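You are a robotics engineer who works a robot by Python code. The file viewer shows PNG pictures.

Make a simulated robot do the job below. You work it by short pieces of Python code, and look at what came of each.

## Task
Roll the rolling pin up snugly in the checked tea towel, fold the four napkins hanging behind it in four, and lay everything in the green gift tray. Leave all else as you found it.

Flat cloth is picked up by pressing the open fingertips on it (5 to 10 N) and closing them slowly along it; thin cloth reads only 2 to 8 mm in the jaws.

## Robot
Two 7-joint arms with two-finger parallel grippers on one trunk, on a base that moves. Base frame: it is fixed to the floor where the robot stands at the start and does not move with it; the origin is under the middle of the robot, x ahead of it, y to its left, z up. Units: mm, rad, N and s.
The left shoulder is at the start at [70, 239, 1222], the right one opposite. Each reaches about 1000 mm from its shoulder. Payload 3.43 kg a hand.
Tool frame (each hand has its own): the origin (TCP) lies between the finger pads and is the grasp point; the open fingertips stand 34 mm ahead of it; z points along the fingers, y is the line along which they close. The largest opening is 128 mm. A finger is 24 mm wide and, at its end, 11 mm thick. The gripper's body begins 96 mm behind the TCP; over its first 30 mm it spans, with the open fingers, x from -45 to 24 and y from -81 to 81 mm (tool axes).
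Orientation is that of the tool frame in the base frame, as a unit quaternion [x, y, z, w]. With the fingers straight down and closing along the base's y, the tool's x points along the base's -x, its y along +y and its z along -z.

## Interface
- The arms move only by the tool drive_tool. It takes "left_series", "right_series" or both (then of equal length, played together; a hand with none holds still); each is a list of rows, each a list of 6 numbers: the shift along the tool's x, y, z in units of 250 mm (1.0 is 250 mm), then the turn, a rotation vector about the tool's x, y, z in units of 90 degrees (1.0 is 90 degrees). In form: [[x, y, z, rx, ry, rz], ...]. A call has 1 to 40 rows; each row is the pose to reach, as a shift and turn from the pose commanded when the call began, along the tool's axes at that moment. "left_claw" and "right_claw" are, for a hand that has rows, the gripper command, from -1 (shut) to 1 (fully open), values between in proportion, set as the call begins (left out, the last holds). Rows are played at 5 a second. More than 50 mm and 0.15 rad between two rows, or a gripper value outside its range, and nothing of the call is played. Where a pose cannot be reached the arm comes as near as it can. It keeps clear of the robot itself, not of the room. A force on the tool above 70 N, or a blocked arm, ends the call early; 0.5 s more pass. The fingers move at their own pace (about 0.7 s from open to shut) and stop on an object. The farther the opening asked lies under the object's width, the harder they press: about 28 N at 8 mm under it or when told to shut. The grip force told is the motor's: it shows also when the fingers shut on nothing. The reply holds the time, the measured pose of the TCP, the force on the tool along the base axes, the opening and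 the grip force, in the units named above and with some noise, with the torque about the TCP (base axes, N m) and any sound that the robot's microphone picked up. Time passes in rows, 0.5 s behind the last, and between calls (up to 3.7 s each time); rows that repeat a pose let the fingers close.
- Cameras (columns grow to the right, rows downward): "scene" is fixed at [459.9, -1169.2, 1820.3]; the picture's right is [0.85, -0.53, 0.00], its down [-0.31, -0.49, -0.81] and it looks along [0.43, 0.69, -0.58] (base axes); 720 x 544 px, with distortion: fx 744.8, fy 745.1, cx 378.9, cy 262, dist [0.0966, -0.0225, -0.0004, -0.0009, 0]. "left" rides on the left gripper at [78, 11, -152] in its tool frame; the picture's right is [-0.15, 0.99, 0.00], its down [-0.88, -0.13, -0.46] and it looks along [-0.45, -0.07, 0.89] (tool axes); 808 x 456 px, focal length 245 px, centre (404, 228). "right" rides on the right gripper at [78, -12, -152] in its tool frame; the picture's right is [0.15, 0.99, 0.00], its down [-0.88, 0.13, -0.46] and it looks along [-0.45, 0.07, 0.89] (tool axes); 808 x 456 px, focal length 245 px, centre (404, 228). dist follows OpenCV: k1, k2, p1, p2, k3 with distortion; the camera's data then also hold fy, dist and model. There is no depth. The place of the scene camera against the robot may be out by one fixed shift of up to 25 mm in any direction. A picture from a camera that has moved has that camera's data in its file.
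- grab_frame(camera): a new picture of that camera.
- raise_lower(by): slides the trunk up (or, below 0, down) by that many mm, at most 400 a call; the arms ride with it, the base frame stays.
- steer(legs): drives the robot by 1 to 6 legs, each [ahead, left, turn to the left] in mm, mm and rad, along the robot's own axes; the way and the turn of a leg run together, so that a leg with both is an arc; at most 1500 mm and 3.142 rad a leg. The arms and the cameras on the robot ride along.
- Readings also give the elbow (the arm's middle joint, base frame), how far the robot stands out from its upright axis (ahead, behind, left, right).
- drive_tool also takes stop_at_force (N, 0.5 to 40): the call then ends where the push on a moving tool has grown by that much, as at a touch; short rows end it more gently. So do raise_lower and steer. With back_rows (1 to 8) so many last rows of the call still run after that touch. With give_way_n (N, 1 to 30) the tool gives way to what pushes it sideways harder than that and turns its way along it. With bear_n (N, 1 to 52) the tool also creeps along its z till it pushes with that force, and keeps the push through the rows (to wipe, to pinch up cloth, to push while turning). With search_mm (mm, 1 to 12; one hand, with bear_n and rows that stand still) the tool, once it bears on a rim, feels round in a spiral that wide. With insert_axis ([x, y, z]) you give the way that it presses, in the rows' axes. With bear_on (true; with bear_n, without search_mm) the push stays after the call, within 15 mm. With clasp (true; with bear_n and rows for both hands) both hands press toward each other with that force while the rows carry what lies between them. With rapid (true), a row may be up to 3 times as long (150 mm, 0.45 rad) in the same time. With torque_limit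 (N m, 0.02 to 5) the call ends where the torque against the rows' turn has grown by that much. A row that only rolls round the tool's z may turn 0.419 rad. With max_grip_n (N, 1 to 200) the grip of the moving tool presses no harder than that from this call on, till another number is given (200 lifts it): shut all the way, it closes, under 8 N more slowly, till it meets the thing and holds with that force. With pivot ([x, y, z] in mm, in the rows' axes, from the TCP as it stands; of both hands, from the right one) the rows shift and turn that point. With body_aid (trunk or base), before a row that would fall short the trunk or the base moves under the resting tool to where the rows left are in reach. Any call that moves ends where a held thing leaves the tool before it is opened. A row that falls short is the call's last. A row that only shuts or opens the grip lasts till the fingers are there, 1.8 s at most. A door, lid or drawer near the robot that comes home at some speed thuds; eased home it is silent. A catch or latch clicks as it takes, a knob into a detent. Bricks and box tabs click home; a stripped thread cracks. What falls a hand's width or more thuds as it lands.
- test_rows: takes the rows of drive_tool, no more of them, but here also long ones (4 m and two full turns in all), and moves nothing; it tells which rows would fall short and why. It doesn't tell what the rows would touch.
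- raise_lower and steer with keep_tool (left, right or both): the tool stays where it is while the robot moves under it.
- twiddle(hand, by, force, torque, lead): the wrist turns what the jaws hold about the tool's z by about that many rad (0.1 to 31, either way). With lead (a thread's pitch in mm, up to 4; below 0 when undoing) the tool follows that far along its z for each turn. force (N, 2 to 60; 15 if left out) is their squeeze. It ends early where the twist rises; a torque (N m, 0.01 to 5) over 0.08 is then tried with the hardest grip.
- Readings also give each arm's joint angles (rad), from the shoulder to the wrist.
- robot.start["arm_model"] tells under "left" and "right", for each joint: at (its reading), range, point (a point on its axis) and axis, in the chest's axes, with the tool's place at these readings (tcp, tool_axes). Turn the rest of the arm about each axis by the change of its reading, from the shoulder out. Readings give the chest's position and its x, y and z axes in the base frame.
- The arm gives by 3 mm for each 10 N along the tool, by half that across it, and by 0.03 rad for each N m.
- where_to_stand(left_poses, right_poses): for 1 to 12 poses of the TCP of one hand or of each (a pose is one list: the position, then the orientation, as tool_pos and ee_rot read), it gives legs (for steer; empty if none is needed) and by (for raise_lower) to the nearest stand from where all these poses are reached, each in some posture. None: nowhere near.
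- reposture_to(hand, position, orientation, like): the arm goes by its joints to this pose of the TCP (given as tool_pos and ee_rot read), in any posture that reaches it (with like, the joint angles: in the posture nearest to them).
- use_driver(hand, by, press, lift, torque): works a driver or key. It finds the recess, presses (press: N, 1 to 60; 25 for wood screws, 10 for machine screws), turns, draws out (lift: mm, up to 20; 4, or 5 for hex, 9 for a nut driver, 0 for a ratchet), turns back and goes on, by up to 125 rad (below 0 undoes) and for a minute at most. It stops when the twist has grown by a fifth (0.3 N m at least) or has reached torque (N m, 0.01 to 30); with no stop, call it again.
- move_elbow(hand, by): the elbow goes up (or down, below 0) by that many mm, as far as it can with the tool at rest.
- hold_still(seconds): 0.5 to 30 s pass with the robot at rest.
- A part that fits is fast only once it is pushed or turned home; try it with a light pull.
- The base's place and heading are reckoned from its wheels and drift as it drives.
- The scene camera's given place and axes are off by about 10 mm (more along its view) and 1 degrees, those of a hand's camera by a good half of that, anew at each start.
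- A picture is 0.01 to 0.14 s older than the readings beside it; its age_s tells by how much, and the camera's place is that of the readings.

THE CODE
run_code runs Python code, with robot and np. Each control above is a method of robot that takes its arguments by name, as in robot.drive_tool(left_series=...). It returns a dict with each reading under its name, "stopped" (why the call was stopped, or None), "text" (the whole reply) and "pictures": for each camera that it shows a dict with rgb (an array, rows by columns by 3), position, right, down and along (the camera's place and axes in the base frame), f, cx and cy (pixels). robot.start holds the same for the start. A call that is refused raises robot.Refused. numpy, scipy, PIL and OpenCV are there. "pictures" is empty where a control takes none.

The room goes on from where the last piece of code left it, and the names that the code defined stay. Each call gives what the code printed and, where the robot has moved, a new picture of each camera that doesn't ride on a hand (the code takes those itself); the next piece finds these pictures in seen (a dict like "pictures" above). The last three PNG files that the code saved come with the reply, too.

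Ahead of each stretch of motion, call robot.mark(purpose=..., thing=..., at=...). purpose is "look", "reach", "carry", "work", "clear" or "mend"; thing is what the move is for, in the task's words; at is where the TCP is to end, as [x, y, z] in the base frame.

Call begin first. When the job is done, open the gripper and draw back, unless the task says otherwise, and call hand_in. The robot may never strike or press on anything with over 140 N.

Request:
begin()

```text
The code runs in /workdir/runs/start0.
clock: 0.0
left_tool_pos: [701.8, 205.8, 1015.8]
left_ee_rot: [0.0, 1.0, 0.0, -0.001]
left_contact_force: [0.0, 0.0, 0.0]
left_ft_torque: [0.0, 0.0, 0.0]
left_width: 128.0
left_grasp_force: 0.1
left_joint angles: [1.621, 0.557, -1.566, 1.408, -1.536, 1.606, -2.288]
left_elbow: [450.0, 438.0, 1241.0]
right_tool_pos: [607.4, -355.8, 1115.1]
right_ee_rot: [0.001, 1.0, 0.0, -0.001]
right_contact_force: [0.0, 0.0, 0.0]
right_ft_torque: [0.0, 0.0, 0.0]
right_width: 128.0
right_grasp_force: 0.1
right_joint angles: [1.873, 0.93, -1.658, 1.693, -1.374, 1.702, -2.372]
right_elbow: [340.0, -563.0, 1304.0]
trunk travel left (down, up): [-702.0, 238.0]
robot x, y, heading: [-1.2, 0.4, -0.004]
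stands out: [760.0, 300.0, 510.0, 640.0]
chest position: [5.6, -0.8, 1221.9]
chest axes: [[1.0, -0.0001, -0.0046], [0.0001, 1.0, 0.0006], [0.0046, -0.0006, 1.0]]
at 0 s; pictures: scene
```

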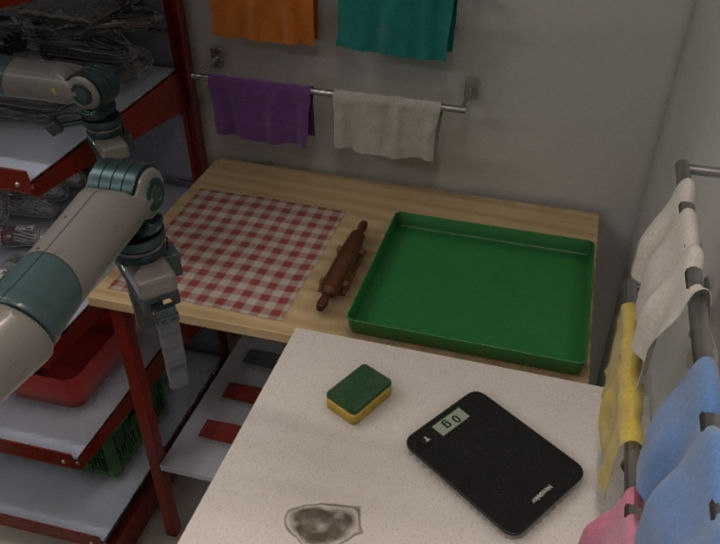

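```python
from PIL import Image
import json, cv2
print({k:(v if k not in('pictures','text') else None) for k,v in robot.start.items()})
def grab(c):
    r=robot.grab_frame(camera=c)
    return r['pictures'][c]
P={}
for c in ['scene','left','right']:
    P[c]=grab(c)
    print(c,{k:v for k,v in P[c].items() if k!='rgb'})
    im=Image.fromarray(P[c]['rgb'])
    im=im.resize((im.width*2,im.height*2),Image.LANCZOS)
    im.save(c+'.png')
```

```text
{'stopped': None, 'text': None, 'clock': 0.0, 'left_tool_pos': [701.8, 205.8, 1015.8], 'left_ee_rot': [0.0, 1.0, 0.0, -0.001], 'left_contact_force': [0.0, 0.0, 0.0], 'left_ft_torque': [0.0, 0.0, 0.0], 'left_width': 128.0, 'left_grasp_force': 0.1, 'left_joint angles': [1.621, 0.557, -1.566, 1.408, -1.536, 1.606, -2.288], 'left_elbow': [450.0, 438.0, 1241.0], 'right_tool_pos': [607.4, -355.8, 1115.1], 'right_ee_rot': [0.001, 1.0, 0.0, -0.001], 'right_contact_force': [0.0, 0.0, 0.0], 'right_ft_torque': [0.0, 0.0, 0.0], 'right_width': 128.0, 'right_grasp_force': 0.1, 'right_joint angles': [1.873, 0.93, -1.658, 1.693, -1.374, 1.702, -2.372], 'right_elbow': [340.0, -563.0, 1304.0], 'trunk travel left (down, up)': [-702.0, 238.0], 'robot x, y, heading': [-1.2, 0.4, -0.004], 'stands out': [760.0, 300.0, 510.0, 640.0], 'chest position': [5.6, -0.8, 1221.9], 'chest axes': [[1.0, -0.0001, -0.0046], [0.0001, 1.0, 0.0006], [0.0046, -0.0006, 1.0]], 'pictures': None, 'arm_model': {'left': {'at': [1.62054, 0.55711, -1.56591, 1.40883, -1.53659, 1.6057, -2.28848], 'range': [[-1.15192, 2.96706], [-0.40143, 2.56563], [-2.56563, 2.56563], [0.03491, 2.51327], [-2.86234, 2.86234], [-2.00713, 2.00713], [-3.00197, 3.00197]], 'point': [[64.4, 164.1, 0.6], [64.4, 240.2, 0.5], [173.3, 308.2, 6.4], [444.7, 439.0, 21.2], [540.1, 379.5, 27.0], [690.5, 207.3, 36.4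], [691.0, 207.2, -18.6]], 'axis': [[0.0, -1.0, 0.0006], [-0.0543, 0.0006, 0.9985], [-0.8475, -0.5288, -0.0458], [0.0569, -0.0048, -0.9984], [-0.6575, 0.7524, -0.0411], [0.7528, 0.6582, 0.0055], [-0.0082, 0.001, 1.0]], 'slides': [False, False, False, False, False, False, False], 'tcp': [692.5, 207.1, -199.6], 'tool_axes': [[-1.0, -0.0008, -0.0082], [-0.0008, 1.0, -0.001], [0.0082, -0.001, -1.0]]}, 'right': {'at': [1.87344, 0.93009, -1.65789, 1.69367, -1.3741, 1.70082, -2.37208], 'range': [[-1.15192, 2.96706], [-0.40143, 2.56563], [-2.56563, 2.56563], [0.03491, 2.51327], [-2.86234, 2.86234], [-2.00713, 2.00713], [-3.00197, 3.00197]], 'point': [[64.4, -162.5, 0.8], [64.4, -238.7, 0.8], [137.6, -341.7, 24.1], [334.2, -562.6, 83.6], [432.5, -512.0, 104.6], [595.4, -354.2, 135.5], [595.8, -354.2, 80.5]], 'axis': [[0.0, -1.0, 0.0006], [0.3023, -0.0006, -0.9532], [0.5697, -0.8016, 0.1812], [-0.2347, 0.0526, 0.9706], [0.7118, 0.6894, 0.1348], [-0.6951, 0.7189, -0.0057], [0.0077, -0.0006, -1.0]], 'slides': [False, False, False, False, False, False, False], 'tcp': [597.2, -354.3, -100.5], 'tool_axes': [[-1.0, 0.0009, -0.0077], [0.0009, 1.0, -0.0006], [0.0077, -0.0006, -1.0]]}}}
scene {'position': array([  459.9, -1169.2,  1820.3]), 'right': array([ 0.8505, -0.526 ,  0.    ]), 'down': array([-0.3057, -0.4944, -0.8137]), 'along': array([ 0.428 ,  0.6921, -0.5813]), 'f': 744.8, 'cx': 378.9, 'cy': 262.0, 'fy': 745.1, 'dist': array([ 0.0966, -0.0225, -0.0004, -0.0009,  0.    ]), 'model': 'radial', 'age_s': 0.037}
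left {'position': array([ 624.1,  217.3, 1167.7]), 'right': array([0.1447, 0.9894, 0.002 ]), 'down': array([ 0.8804, -0.1296,  0.4562]), 'along': array([ 0.4517, -0.0643, -0.8899]), 'f': 245.2, 'cx': 404.0, 'cy': 228.0, 'age_s': 0.024}
right {'position': array([ 530.5, -367.3, 1267.3]), 'right': array([-0.1464,  0.9893,  0.0021]), 'down': array([0.8803, 0.1294, 0.4563]), 'along': array([ 0.4512,  0.0686, -0.8898]), 'f': 245.2, 'cx': 404.0, 'cy': 228.0, 'age_s': 0.015}
at 0 s; pictures: scene.png, left.png, right.png
```

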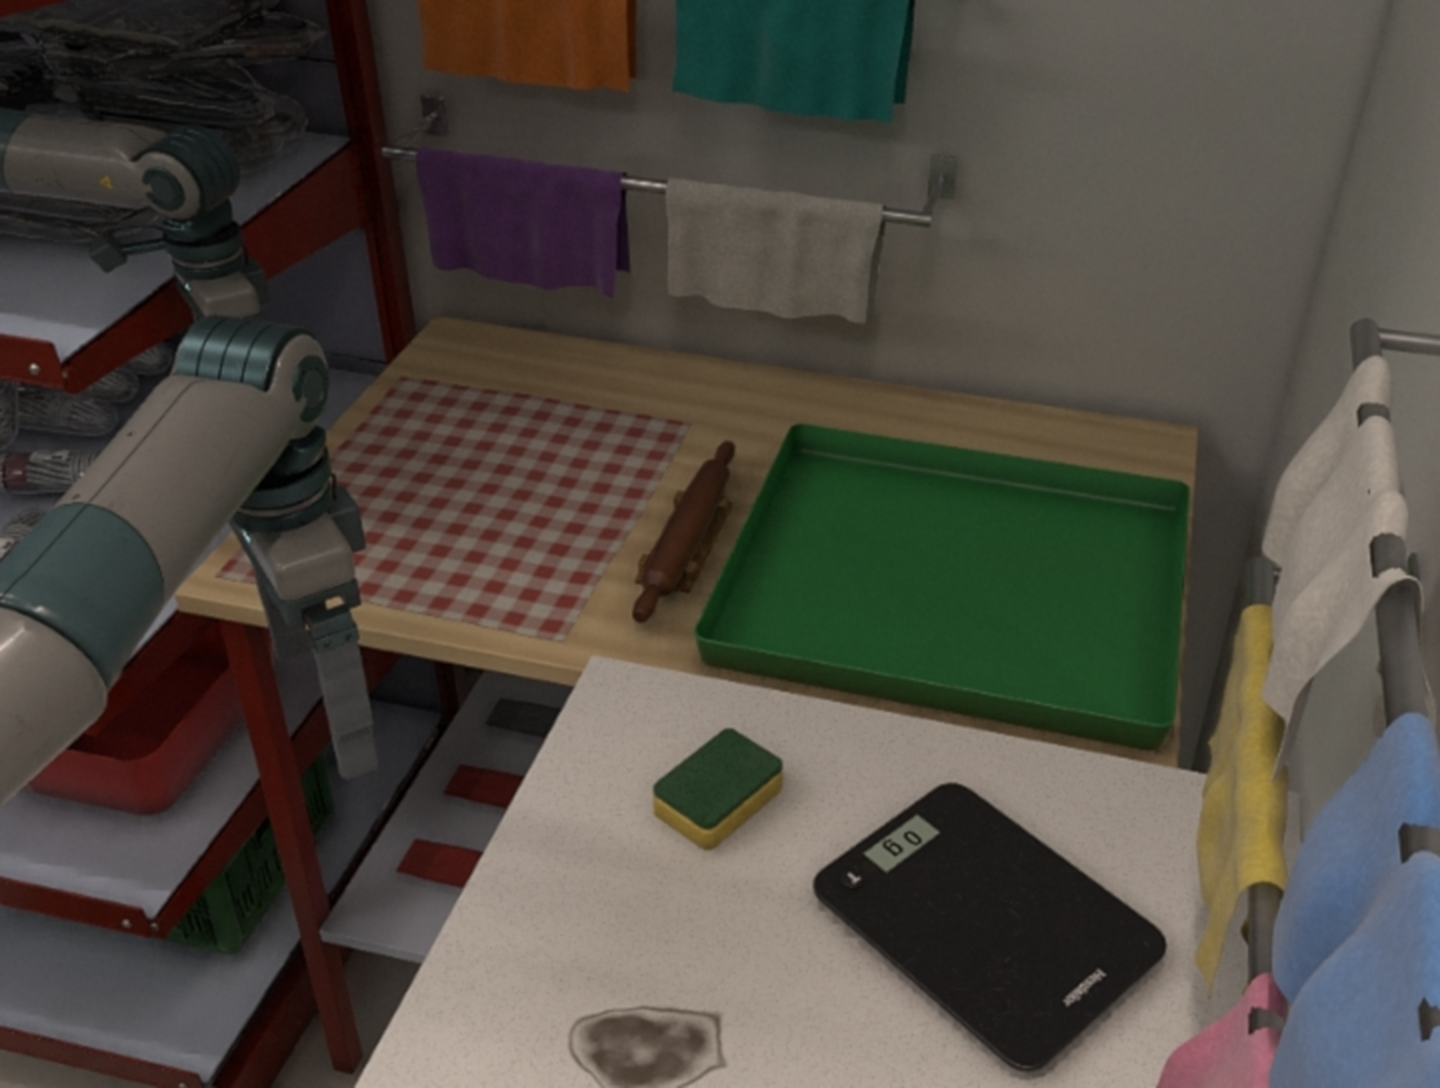

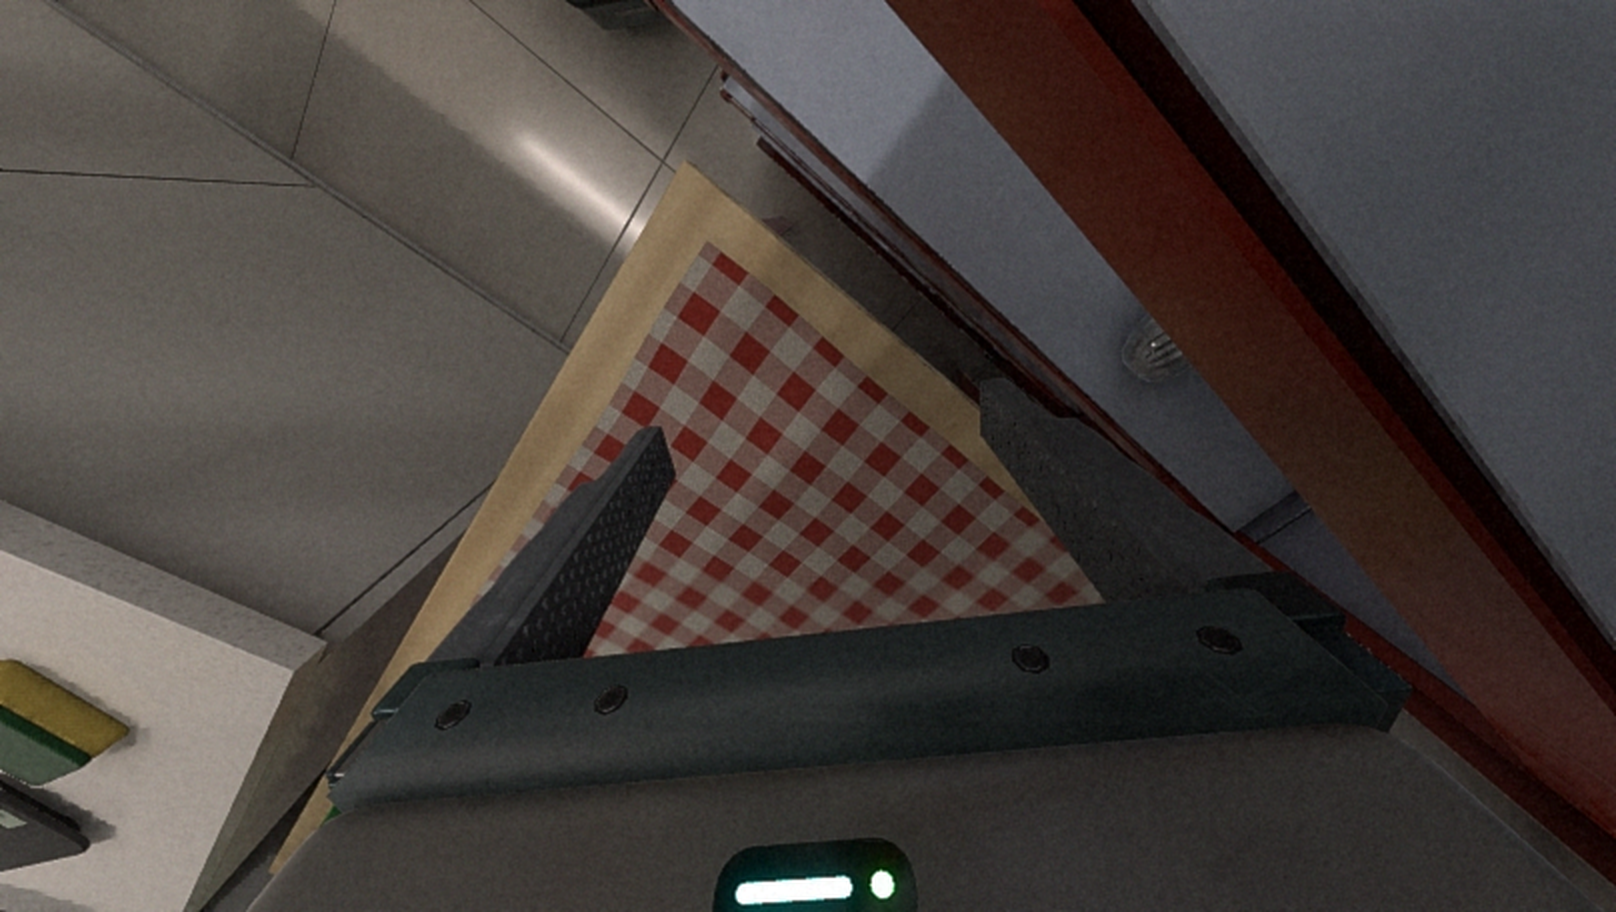

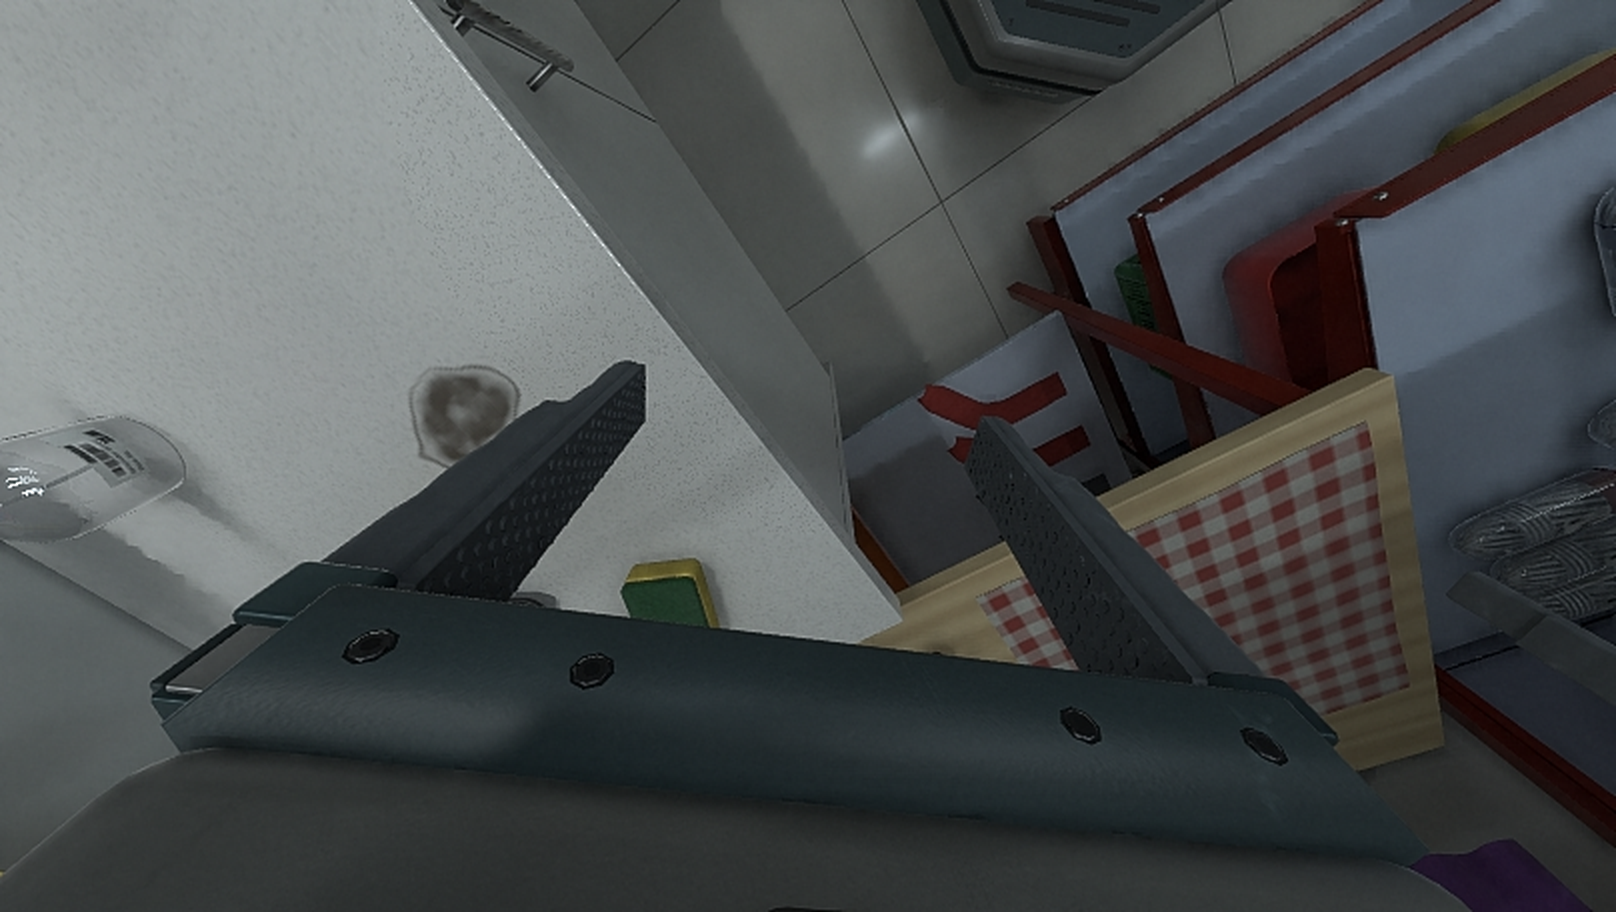

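```python
def ray(p,u,v):
    if 'dist' in p:
        K=np.array([[p['f'],0,p['cx']],[0,p['fy'],p['cy']],[0,0,1.]])
        x,y=cv2.undistortPoints(np.array([[[u,v]]],float),K,np.array(p['dist'],float))[0,0]
    else:
        x=(u-p['cx'])/p['f'];y=(v-p['cy'])/p['f']
    d=x*np.array(p['right'])+y*np.array(p['down'])+np.array(p['along'])
    return np.array(p['position'],float),d/np.linalg.norm(d)
def tri(*obs):
    A=np.zeros((3,3));b=np.zeros(3);rs=[]
    for p,u,v in obs:
        o,d=ray(p,u,v);M=np.eye(3)-np.outer(d,d);A+=M;b+=M@o;rs.append((o,M))
    X=np.linalg.solve(A,b)
    return X.round(1),[round(float(np.linalg.norm(M@(X-o))),1) for o,M in rs]
def onz(p,u,v,z):
    o,d=ray(p,u,v);return o+d*(z-o[2])/d[2]
def proj(p,X):
    X=np.array(X,float)-p['position']
    c=np.array([X@p['right'],X@p['down'],X@p['along']])
    if 'dist' in p:
        K=np.array([[p['f'],0,p['cx']],[0,p['fy'],p['cy']],[0,0,1.]])
        return cv2.projectPoints(c[None],np.zeros(3),np.zeros(3),K,np.array(p['dist'],float))[0][0,0]
    return np.array([p['cx']+p['f']*c[0]/c[2],p['cy']+p['f']*c[1]/c[2]])
S,L,R_=P['scene'],P['left'],P['right']
h=lambda p,u,v:(p,(u-.5)/2,(v-.5)/2)
print('table FL',tri(h(S,178,592),h(L,686,162),h(R_,1393,375)),tri(h(L,686,162),h(R_,1393,375)))
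print('towel FL',tri(h(S,218,577),h(L,708,242),h(R_,1367,423)),tri(h(L,708,242),h(R_,1367,423)))
print('towel BL',tri(h(S,403,379),h(R_,1408,686)))
print('towel FR',tri(h(S,562,638),h(R_,977,597)))
print('table BL',tri(h(S,436,318),h(R_,1444,744)))
print('counter corner',tri(h(S,592,657),h(R_,900,622),h(L,293,671)),tri(h(R_,900,622),h(L,293,671)))
def crop(p,box,s,name,gamma=1.0):
    a=p['rgb'].astype(float)/255
    im=Image.fromarray((np.clip(a**gamma,0,1)*255).astype(np.uint8)).crop(box)
    im=im.resize((int(im.width*s),int(im.height*s)),Image.BICUBIC); im.save(name)
crop(S,(280,180,440,340),7,'a.png',0.7)
crop(S,(170,0,510,200),4,'b.png',0.7)
```

```text
table FL (array([591.6, 157.1, 868.1]), [10.6, 3.4, 11.6]) (array([590. , 155.3, 856.1]), [3.9, 3.9])
towel FL (array([632.6, 159.8, 870.6]), [9.2, 1.6, 9.7]) (array([632.2, 158.3, 860.3]), [2.3, 2.3])
towel BL (array([947.1, 459.3, 862.4]), [10.5, 10.5])
towel FR (array([ 875.1, -131.7,  884.5]), [12.6, 12.6])
table BL (array([1045. ,  590.1,  862.8]), [11.4, 11.4])
counter corner (array([ 877.1, -213. ,  918.1]), [13.3, 12.4, 6.1]) (array([ 883.5, -221.8,  906.3]), [0.7, 0.7])
at 0 s; pictures: a.png, b.png
```

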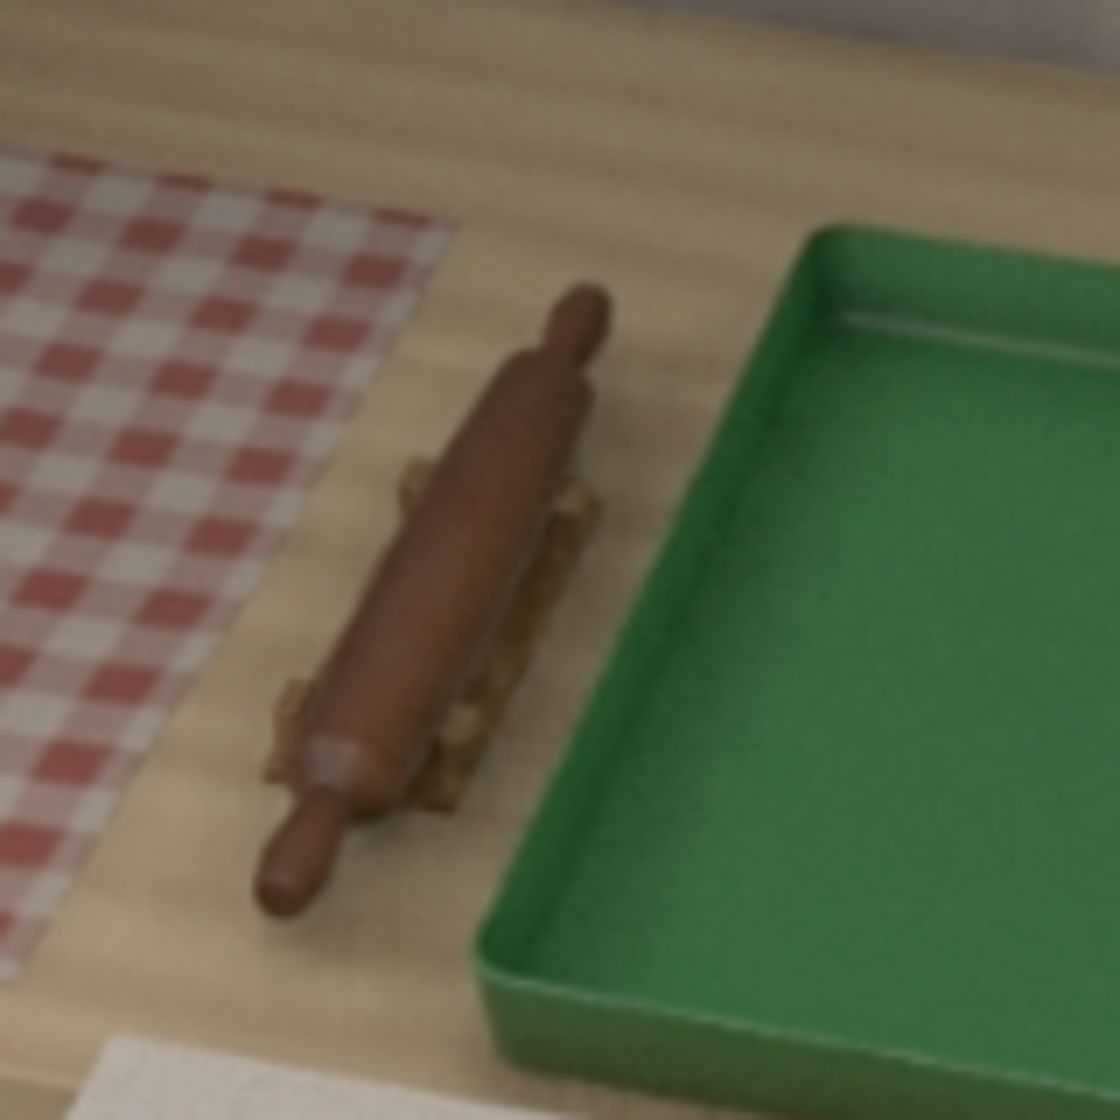

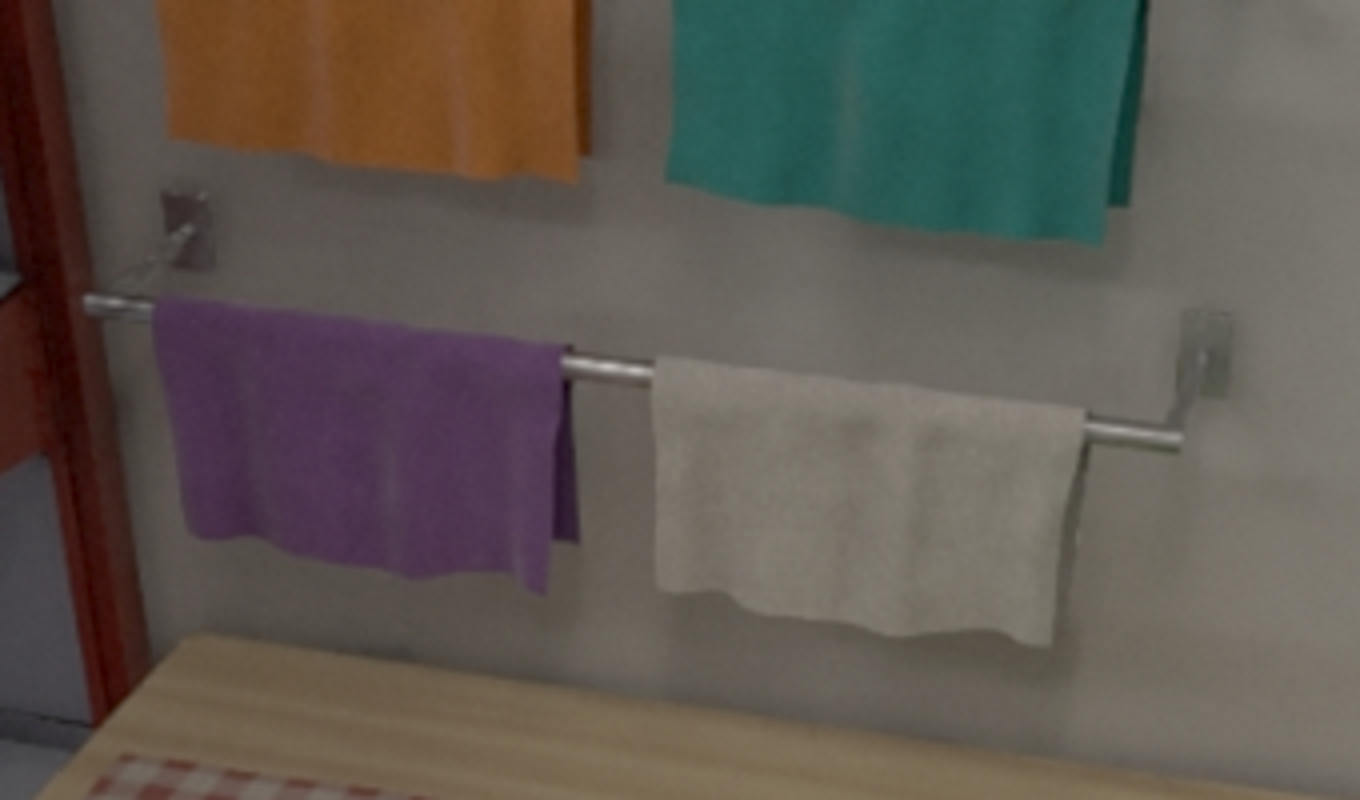

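```python
for z in (850,860):
  print(z)
  for n,(p,u,v) in dict(tFL_L=h(L,686,162),tFL_R=h(R_,1393,375),tFL_S=h(S,178,592),tBL_R=h(R_,1444,744),tBL_S=h(S,436,318),wFL_L=h(L,708,242),wFL_R=h(R_,1367,423),wFL_S=h(S,218,577),wBL_R=h(R_,1408,686),wBL_S=h(S,403,379),wFR_R=h(R_,977,597),wFR_S=h(S,562,638),wBR_S=h(S,690,423),tBR_S=h(S,1198,428),edgeL=h(L,400,645),edgeR=h(R_,905,595),edgeLl=h(L,975,400)).items():
    print(n,onz(p,u,v,z).round(0))
crop(L,(250,40,650,340),4,'a.png',0.7)
crop(R_,(420,100,808,456),4,'b.png',0.7)
```

```text
850
tFL_L [593. 154. 850.]
tFL_R [587. 164. 850.]
tFL_S [598. 200. 850.]
tBL_R [1054.  593.  850.]
tBL_S [1054.  636.  850.]
wFL_L [635. 156. 850.]
wFL_R [632. 172. 850.]
wFL_S [639. 205. 850.]
wBL_R [954. 462. 850.]
wBL_S [955. 501. 850.]
wFR_R [ 890. -122.  850.]
wFR_S [902. -77. 850.]
wBR_S [1216.  214.  850.]
tBR_S [1738. -124.  850.]
edgeL [ 921. -199.  850.]
edgeR [ 899. -203.  850.]
edgeLl [759. 314. 850.]
860
tFL_L [594. 156. 860.]
tFL_R [586. 151. 860.]
tFL_S [597. 186. 860.]
tBL_R [1042.  570.  860.]
tBL_S [1048.  617.  860.]
wFL_L [635. 158. 860.]
wFL_R [630. 159. 860.]
wFL_S [638. 190. 860.]
wBL_R [944. 442. 860.]
wBL_S [950. 483. 860.]
wFR_R [ 881. -128.  860.]
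wFR_S [897. -89. 860.]
wBR_S [1208.  200.  860.]
tBR_S [1725. -135.  860.]
edgeL [ 912. -186.  860.]
edgeR [ 890. -207.  860.]
edgeLl [755. 311. 860.]
at 0 s; pictures: a.png, b.png
```

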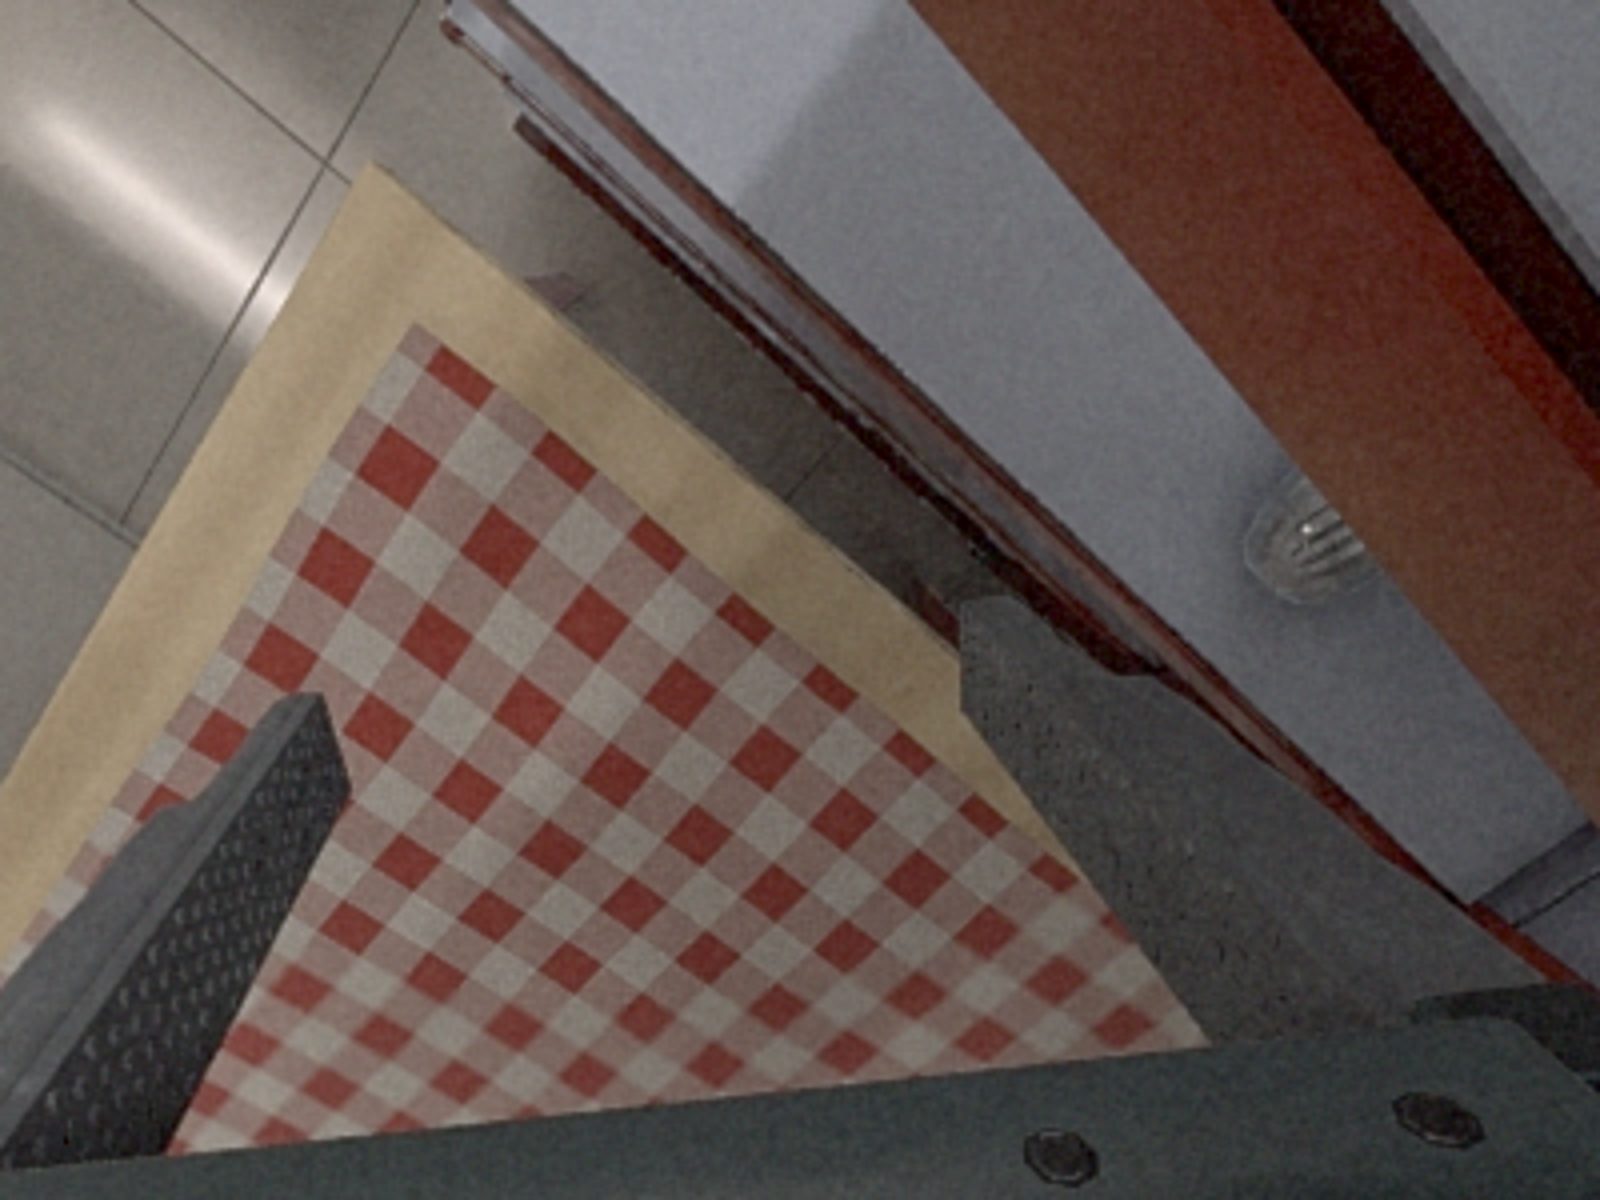

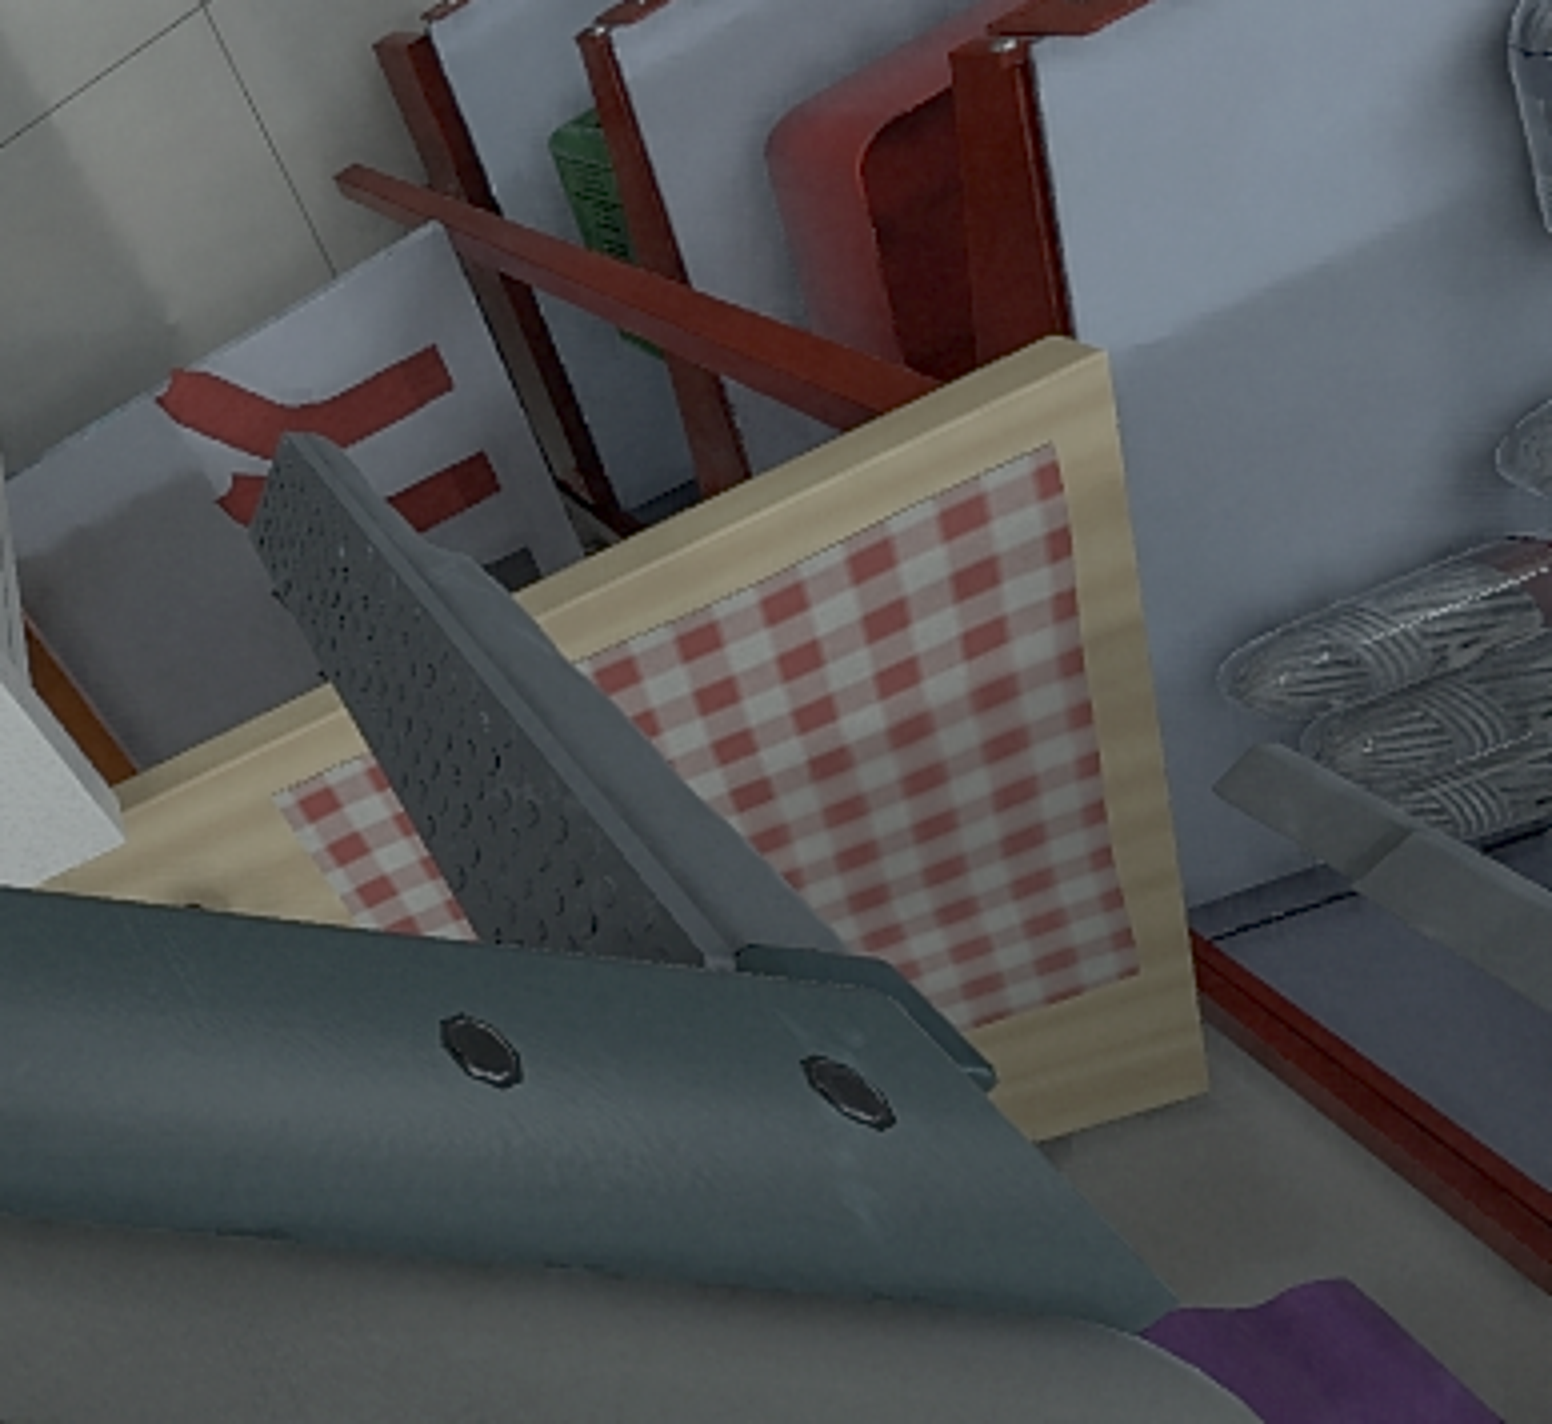

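```python
from scipy.optimize import least_squares
from scipy.spatial.transform import Rotation as Rot
def adj(p,x):
    q=dict(p);Rm=Rot.from_rotvec(x[3:6]).as_matrix()
    q['position']=np.array(p['position'])+x[:3]
    for k in('right','down','along'):q[k]=Rm@np.array(p[k])
    return q
# joint fit
obs={'tFL':[('S',178,592),('L',686,162),('R',1393,375)],
'wFL':[('S',218,577),('L',707,241),('R',1367,421)],
'wBL':[('S',403,379),('R',1409,687)],'wFR':[('S',562,638),('R',976,597)],'tBL':[('S',436,318),('R',1444,745)],
'cc':[('S',592,657),('R',902,620),('L',293,671)]}
names=list(obs);X0={n:tri(*[h({'S':S,'L':L,'R':R_}[c],u,v) for c,u,v in obs[n]])[0] for n in names}
def res(x):
    cams={'S':adj(S,x[0:6]),'L':adj(L,x[6:12]),'R':adj(R_,x[12:18])}
    r=list(x[0:3]/17)+list(x[3:6]/0.012)+list(x[6:9]/4)+list(x[9:12]/0.007)+list(x[12:15]/4)+list(x[15:18]/0.007)
    for i,n in enumerate(names):
        X=x[19+3*i:22+3*i]
        if n!='cc': r.append((X[2]-x[18])/0.7)
        for c,u,v in obs[n]: r+=list((proj(cams[c],X)-[(u-.5)/2,(v-.5)/2])/0.8)
    return np.array(r)
x0=np.r_[np.zeros(18),858,np.concatenate([X0[n] for n in names])]
sol=least_squares(res,x0,x_scale=np.r_[[1,1,1,.001,.001,.001]*3,np.ones(19)]);x=sol.x
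print(x[:19].round(3),sol.cost)
for i,n in enumerate(names):print(n,x[19+3*i:22+3*i].round(0))
SX=x[:6].copy();S2=adj(S,SX);L2=adj(L,x[6:12]);R2=adj(R_,x[12:18]);ZT=x[18]
O=np.array([x[19],x[20],0]);d=x[31:34]-x[19:22];TH=np.arctan2(d[1],d[0]);print(np.degrees(TH))
RT=Rot.from_euler('z',TH).as_matrix()
T=lambda X:(np.array(X)-O)@RT
B=lambda t:RT@np.array(t,float)+O
def onu(p,u,v,U):
    o,d=ray(p,u,v);o=T(o);d=d@RT;return o+d*(U-o[0])/d[0]
def onv(p,u,v,V):
    o,d=ray(p,u,v);o=T(o);d=d@RT;return o+d*(V-o[1])/d[1]
for n,(u,v,dz) in dict(wFL=(218,577,0),wBL=(403,379,0),wBR=(690,423,0),wFR=(562,638,0),tBL=(436,318,0),tBR=(1198,428,0),tfront=(580,660,0),trayFLb=(703,662,0),trayFL=(696,632,40),trayBL=(795,424,40),trayBR=(1190,484,40),trayFR=(1168,730,40),trayFRb=(1160,748,0),pinF=(640,614,30),pinB=(728,445,30),bodyF=(657,582,30),bodyB=(718,470,30)).items():
    print(n,T(onz(*h(S2,u,v),ZT+dz)).round(0))
print('counter',T(x[34:37]).round(0),T(onz(*h(S2,357,1086),x[36])).round(0),T(onz(*h(S2,1205,772),x[36])).round(0),T(onz(*h(R2,412,0),x[36])).round(0))
print('robot',T([0,0,0]),T([70,239,1222]),T([70,-239,1222]))
for U in (630,):
    print('mounts',onu(*h(S2,433,115),U).round(0),onu(*h(S2,943,178),U).round(0))
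for U in (520,540,560):
    print(U,'rail',onu(*h(S2,383,152),U).round(0),onu(*h(S2,931,219),U).round(0))
print('base', [onz(*h(R2,u,v),z).round(0) for u,v,z in [(950,80,50),(1090,100,50),(1000,60,250),(1100,85,250)]])
```

```text
[-1.21270e+01 -2.32560e+01  6.01100e+00 -7.00000e-03  6.00000e-03
 -9.00000e-03 -3.01500e+00 -1.50200e+00  1.92700e+00 -3.00000e-03
  2.00000e-03 -2.00000e-03  3.68600e+00  2.78900e+00 -2.26000e+00
 -3.00000e-03 -0.00000e+00  1.00000e-03  8.58364e+02] 6.9676155044489825
tFL [590. 152. 858.]
wFL [630. 155. 859.]
wBL [944. 439. 858.]
wFR [ 886. -127.  858.]
tBL [1041.  566.  858.]
cc [ 877. -221.  911.]
42.53909666460997
wFL [ 33. -26. 858.]
wBL [453. -28. 858.]
wBR [ 449. -409.  858.]
wFR [  32. -406.  858.]
tBL [613.   1. 858.]
tBR [  595. -1002.   858.]
tfront [   6. -435.  858.]
trayFLb [  34. -552.  858.]
trayFL [  30. -547.  898.]
trayBL [ 418. -548.  898.]
trayBR [ 410. -994.  898.]
trayFR [  12. -989.  898.]
trayFRb [  31. -987.  858.]
pinF [  54. -482.  888.]
pinB [ 370. -481.  888.]
bodyF [ 106. -482.  888.]
bodyB [ 317. -484.  888.]
counter [ -41. -469.  911.] [-497. -470.  911.] [  -45. -1020.   911.] [-596. -468.  911.]
robot [-537.41516037  286.73751082    0.        ] [-324.25176761  415.51005443 1222.        ] [-647.42428993   63.31192721 1222.        ]
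mounts [ 630.  -28. 1135.] [ 630. -669. 1126.]
520 rail [ 520.  -14. 1129.] [ 520. -674. 1124.]
540 rail [ 540.   -2. 1120.] [ 540. -672. 1115.]
560 rail [ 560.    9. 1111.] [ 560. -669. 1106.]
base [array([ 273., -119.,   50.]), array([263., 171.,  50.]), array([278., -85., 250.]), array([285.,  91., 250.])]
at 0 s; pictures: none, as the robot has not moved
```

```python
for U in (560,600,630):
    print('post',U,onu(*h(S2,412,335),U).round(0),onu(*h(S2,365,0),U).round(0))
for V in (50,100,150,200,250):
    print(V,'S up corner',onv(*h(S2,62,362),V).round(0),'back',onv(*h(S2,350,140),V).round(0),'mid',onv(*h(S2,155,922),V).round(0),'low',onv(*h(S2,200,1075),V).round(0))
    print('   R',[onv(*h(R2,u,v),V).round(0) for u,v in [(1357,222),(1150,215),(1057,210)]],'L',[onv(*h(L2,u,v),V).round(0) for u,v in [(890,0),(1050,0),(1616,850),(1616,700),(725,85),(760,140)]])
crop(S,(0,0,240,544),3,'a.png',0.6)
```

```text
post 560 [560.  11. 859.] [ 560.   -0. 1291.]
post 600 [600.  34. 834.] [ 600.   22. 1278.]
post 630 [630.  51. 816.] [ 630.   39. 1267.]
50 S up corner [1.00e+00 5.00e+01 1.12e+03] back [ 558.   50. 1122.] mid [-117.   50.  468.] low [-128.   50.  199.]
   R [array([-109.,   50.,  785.]), array([-109.,   50.,  491.]), array([-114.,   50.,  202.])] L [array([  59.,   50., 1089.]), array([  72.,   50., 1117.]), array([ 445.,   50., 1070.]), array([ 197.,   50., 1122.]), array([-39.,  50., 692.]), array([-58.,  50., 214.])]
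100 S up corner [  54.  100. 1083.] back [ 642.  100. 1085.] mid [-70. 100. 396.] low [-81. 100. 113.]
   R [array([-73., 100., 724.]), array([-74., 100., 392.]), array([-79., 100.,  66.])] L [array([ 46., 100., 922.]), array([  84.,  100., 1007.]), array([1229.,  100.,  865.]), array([ 468.,  100., 1024.]), array([-257.,  100., -295.]), array([ -314.,   100., -1764.])]
150 S up corner [ 108.  150. 1045.] back [ 725.  150. 1047.] mid [-22. 150. 324.] low [-34. 150.  27.]
   R [array([-37., 150., 663.]), array([-38., 150., 293.]), array([-44., 150., -69.])] L [array([ 32., 150., 756.]), array([ 96., 150., 897.]), array([2013.,  150.,  660.]), array([739., 150., 926.]), array([ -474.,   150., -1283.]), array([ -571.,   150., -3741.])]
200 S up corner [ 162.  200. 1008.] back [ 808.  200. 1010.] mid [ 25. 200. 252.] low [ 13. 200. -59.]
   R [array([ -1., 200., 602.]), array([ -2., 200., 195.]), array([  -9.,  200., -204.])] L [array([ 18., 200., 589.]), array([108., 200., 788.]), array([2797.,  200.,  454.]), array([1010.,  200.,  828.]), array([ -692.,   200., -2271.]), array([ -827.,   200., -5718.])]
250 S up corner [215. 250. 971.] back [891. 250. 973.] mid [ 73. 250. 180.] low [  59.  250. -145.]
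   R [array([ 35., 250., 541.]), array([ 33., 250.,  96.]), array([  26.,  250., -339.])] L [array([  5., 250., 422.]), array([120., 250., 678.]), array([3581.,  250.,  249.]), array([1282.,  250.,  730.]), array([ -909.,   250., -3258.]), array([-1084.,   250., -7696.])]
at 0 s; pictures: a.png
```

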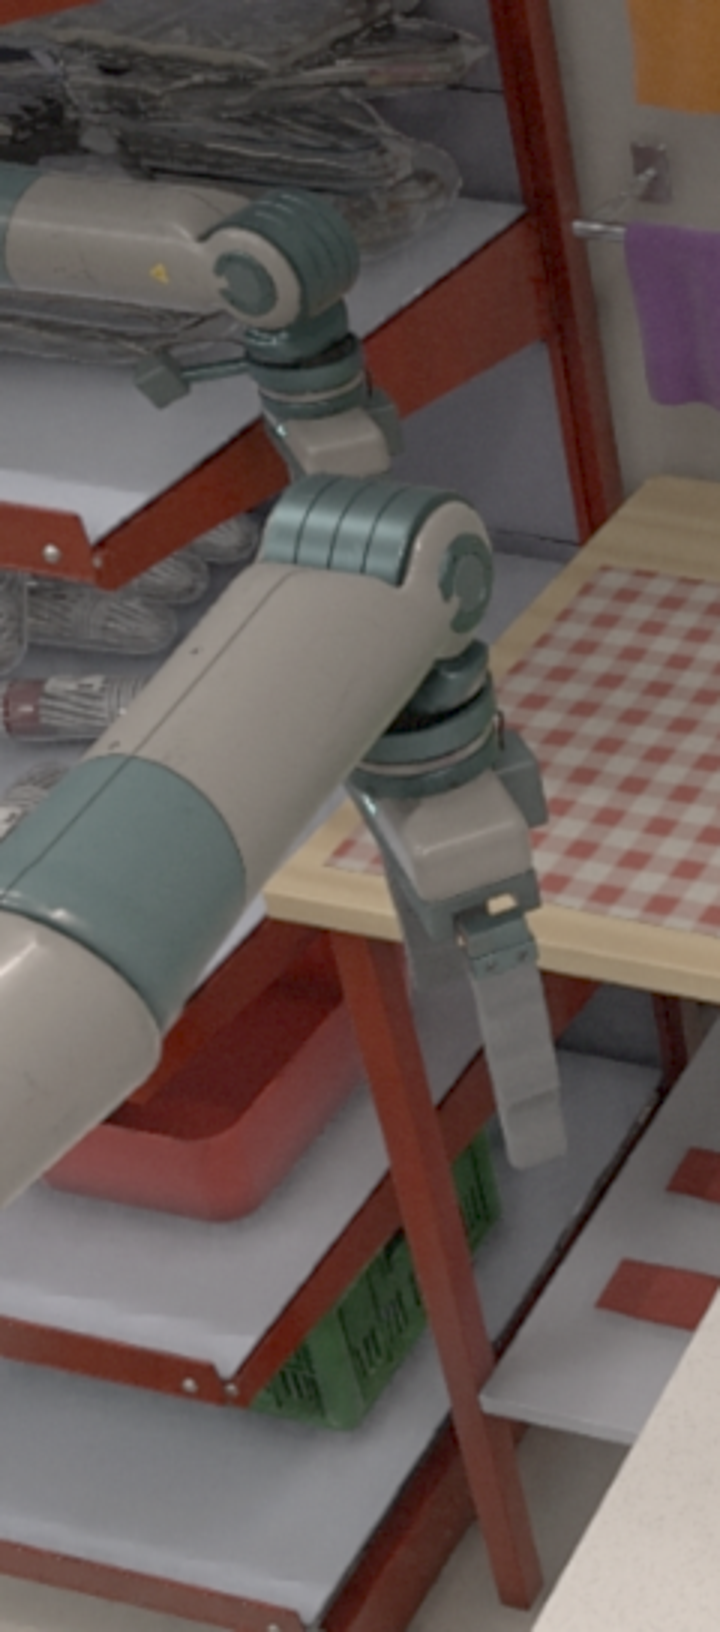

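```python
crop(R_,(430,0,700,110),5,'a.png',0.6)
crop(R_,(180,0,460,280),4,'b.png',0.7)
print('next shelf',onv(S2,0,10,50).round(0),onv(S2,33,0,50).round(0))
r=robot.test_rows(left_series=[[0.4,0,0,0,0,0]])
print(r)
print(robot.where_to_stand(left_poses=[list(B([200,-100,900]))+[0,1,0,0]],right_poses=[list(B([200,-770,900]))+[0,1,0,0]]))
```

```text
next shelf [  57.   50. 1413.] [ 140.   50. 1406.]
{'stopped': None, 'text': 'every row is in reach', 'every row is in reach': '', 'pictures': {}}
{'stopped': None, 'text': 'legs: [[450.0, -225.0, 0.0], [0.0, 0.0, 1.047]]\nby: 0.0', 'legs': [[450.0, -225.0, 0.0], [0.0, 0.0, 1.047]], 'by': 0.0, 'pictures': {}}
at 0 s; pictures: scene, a.png, b.png
```

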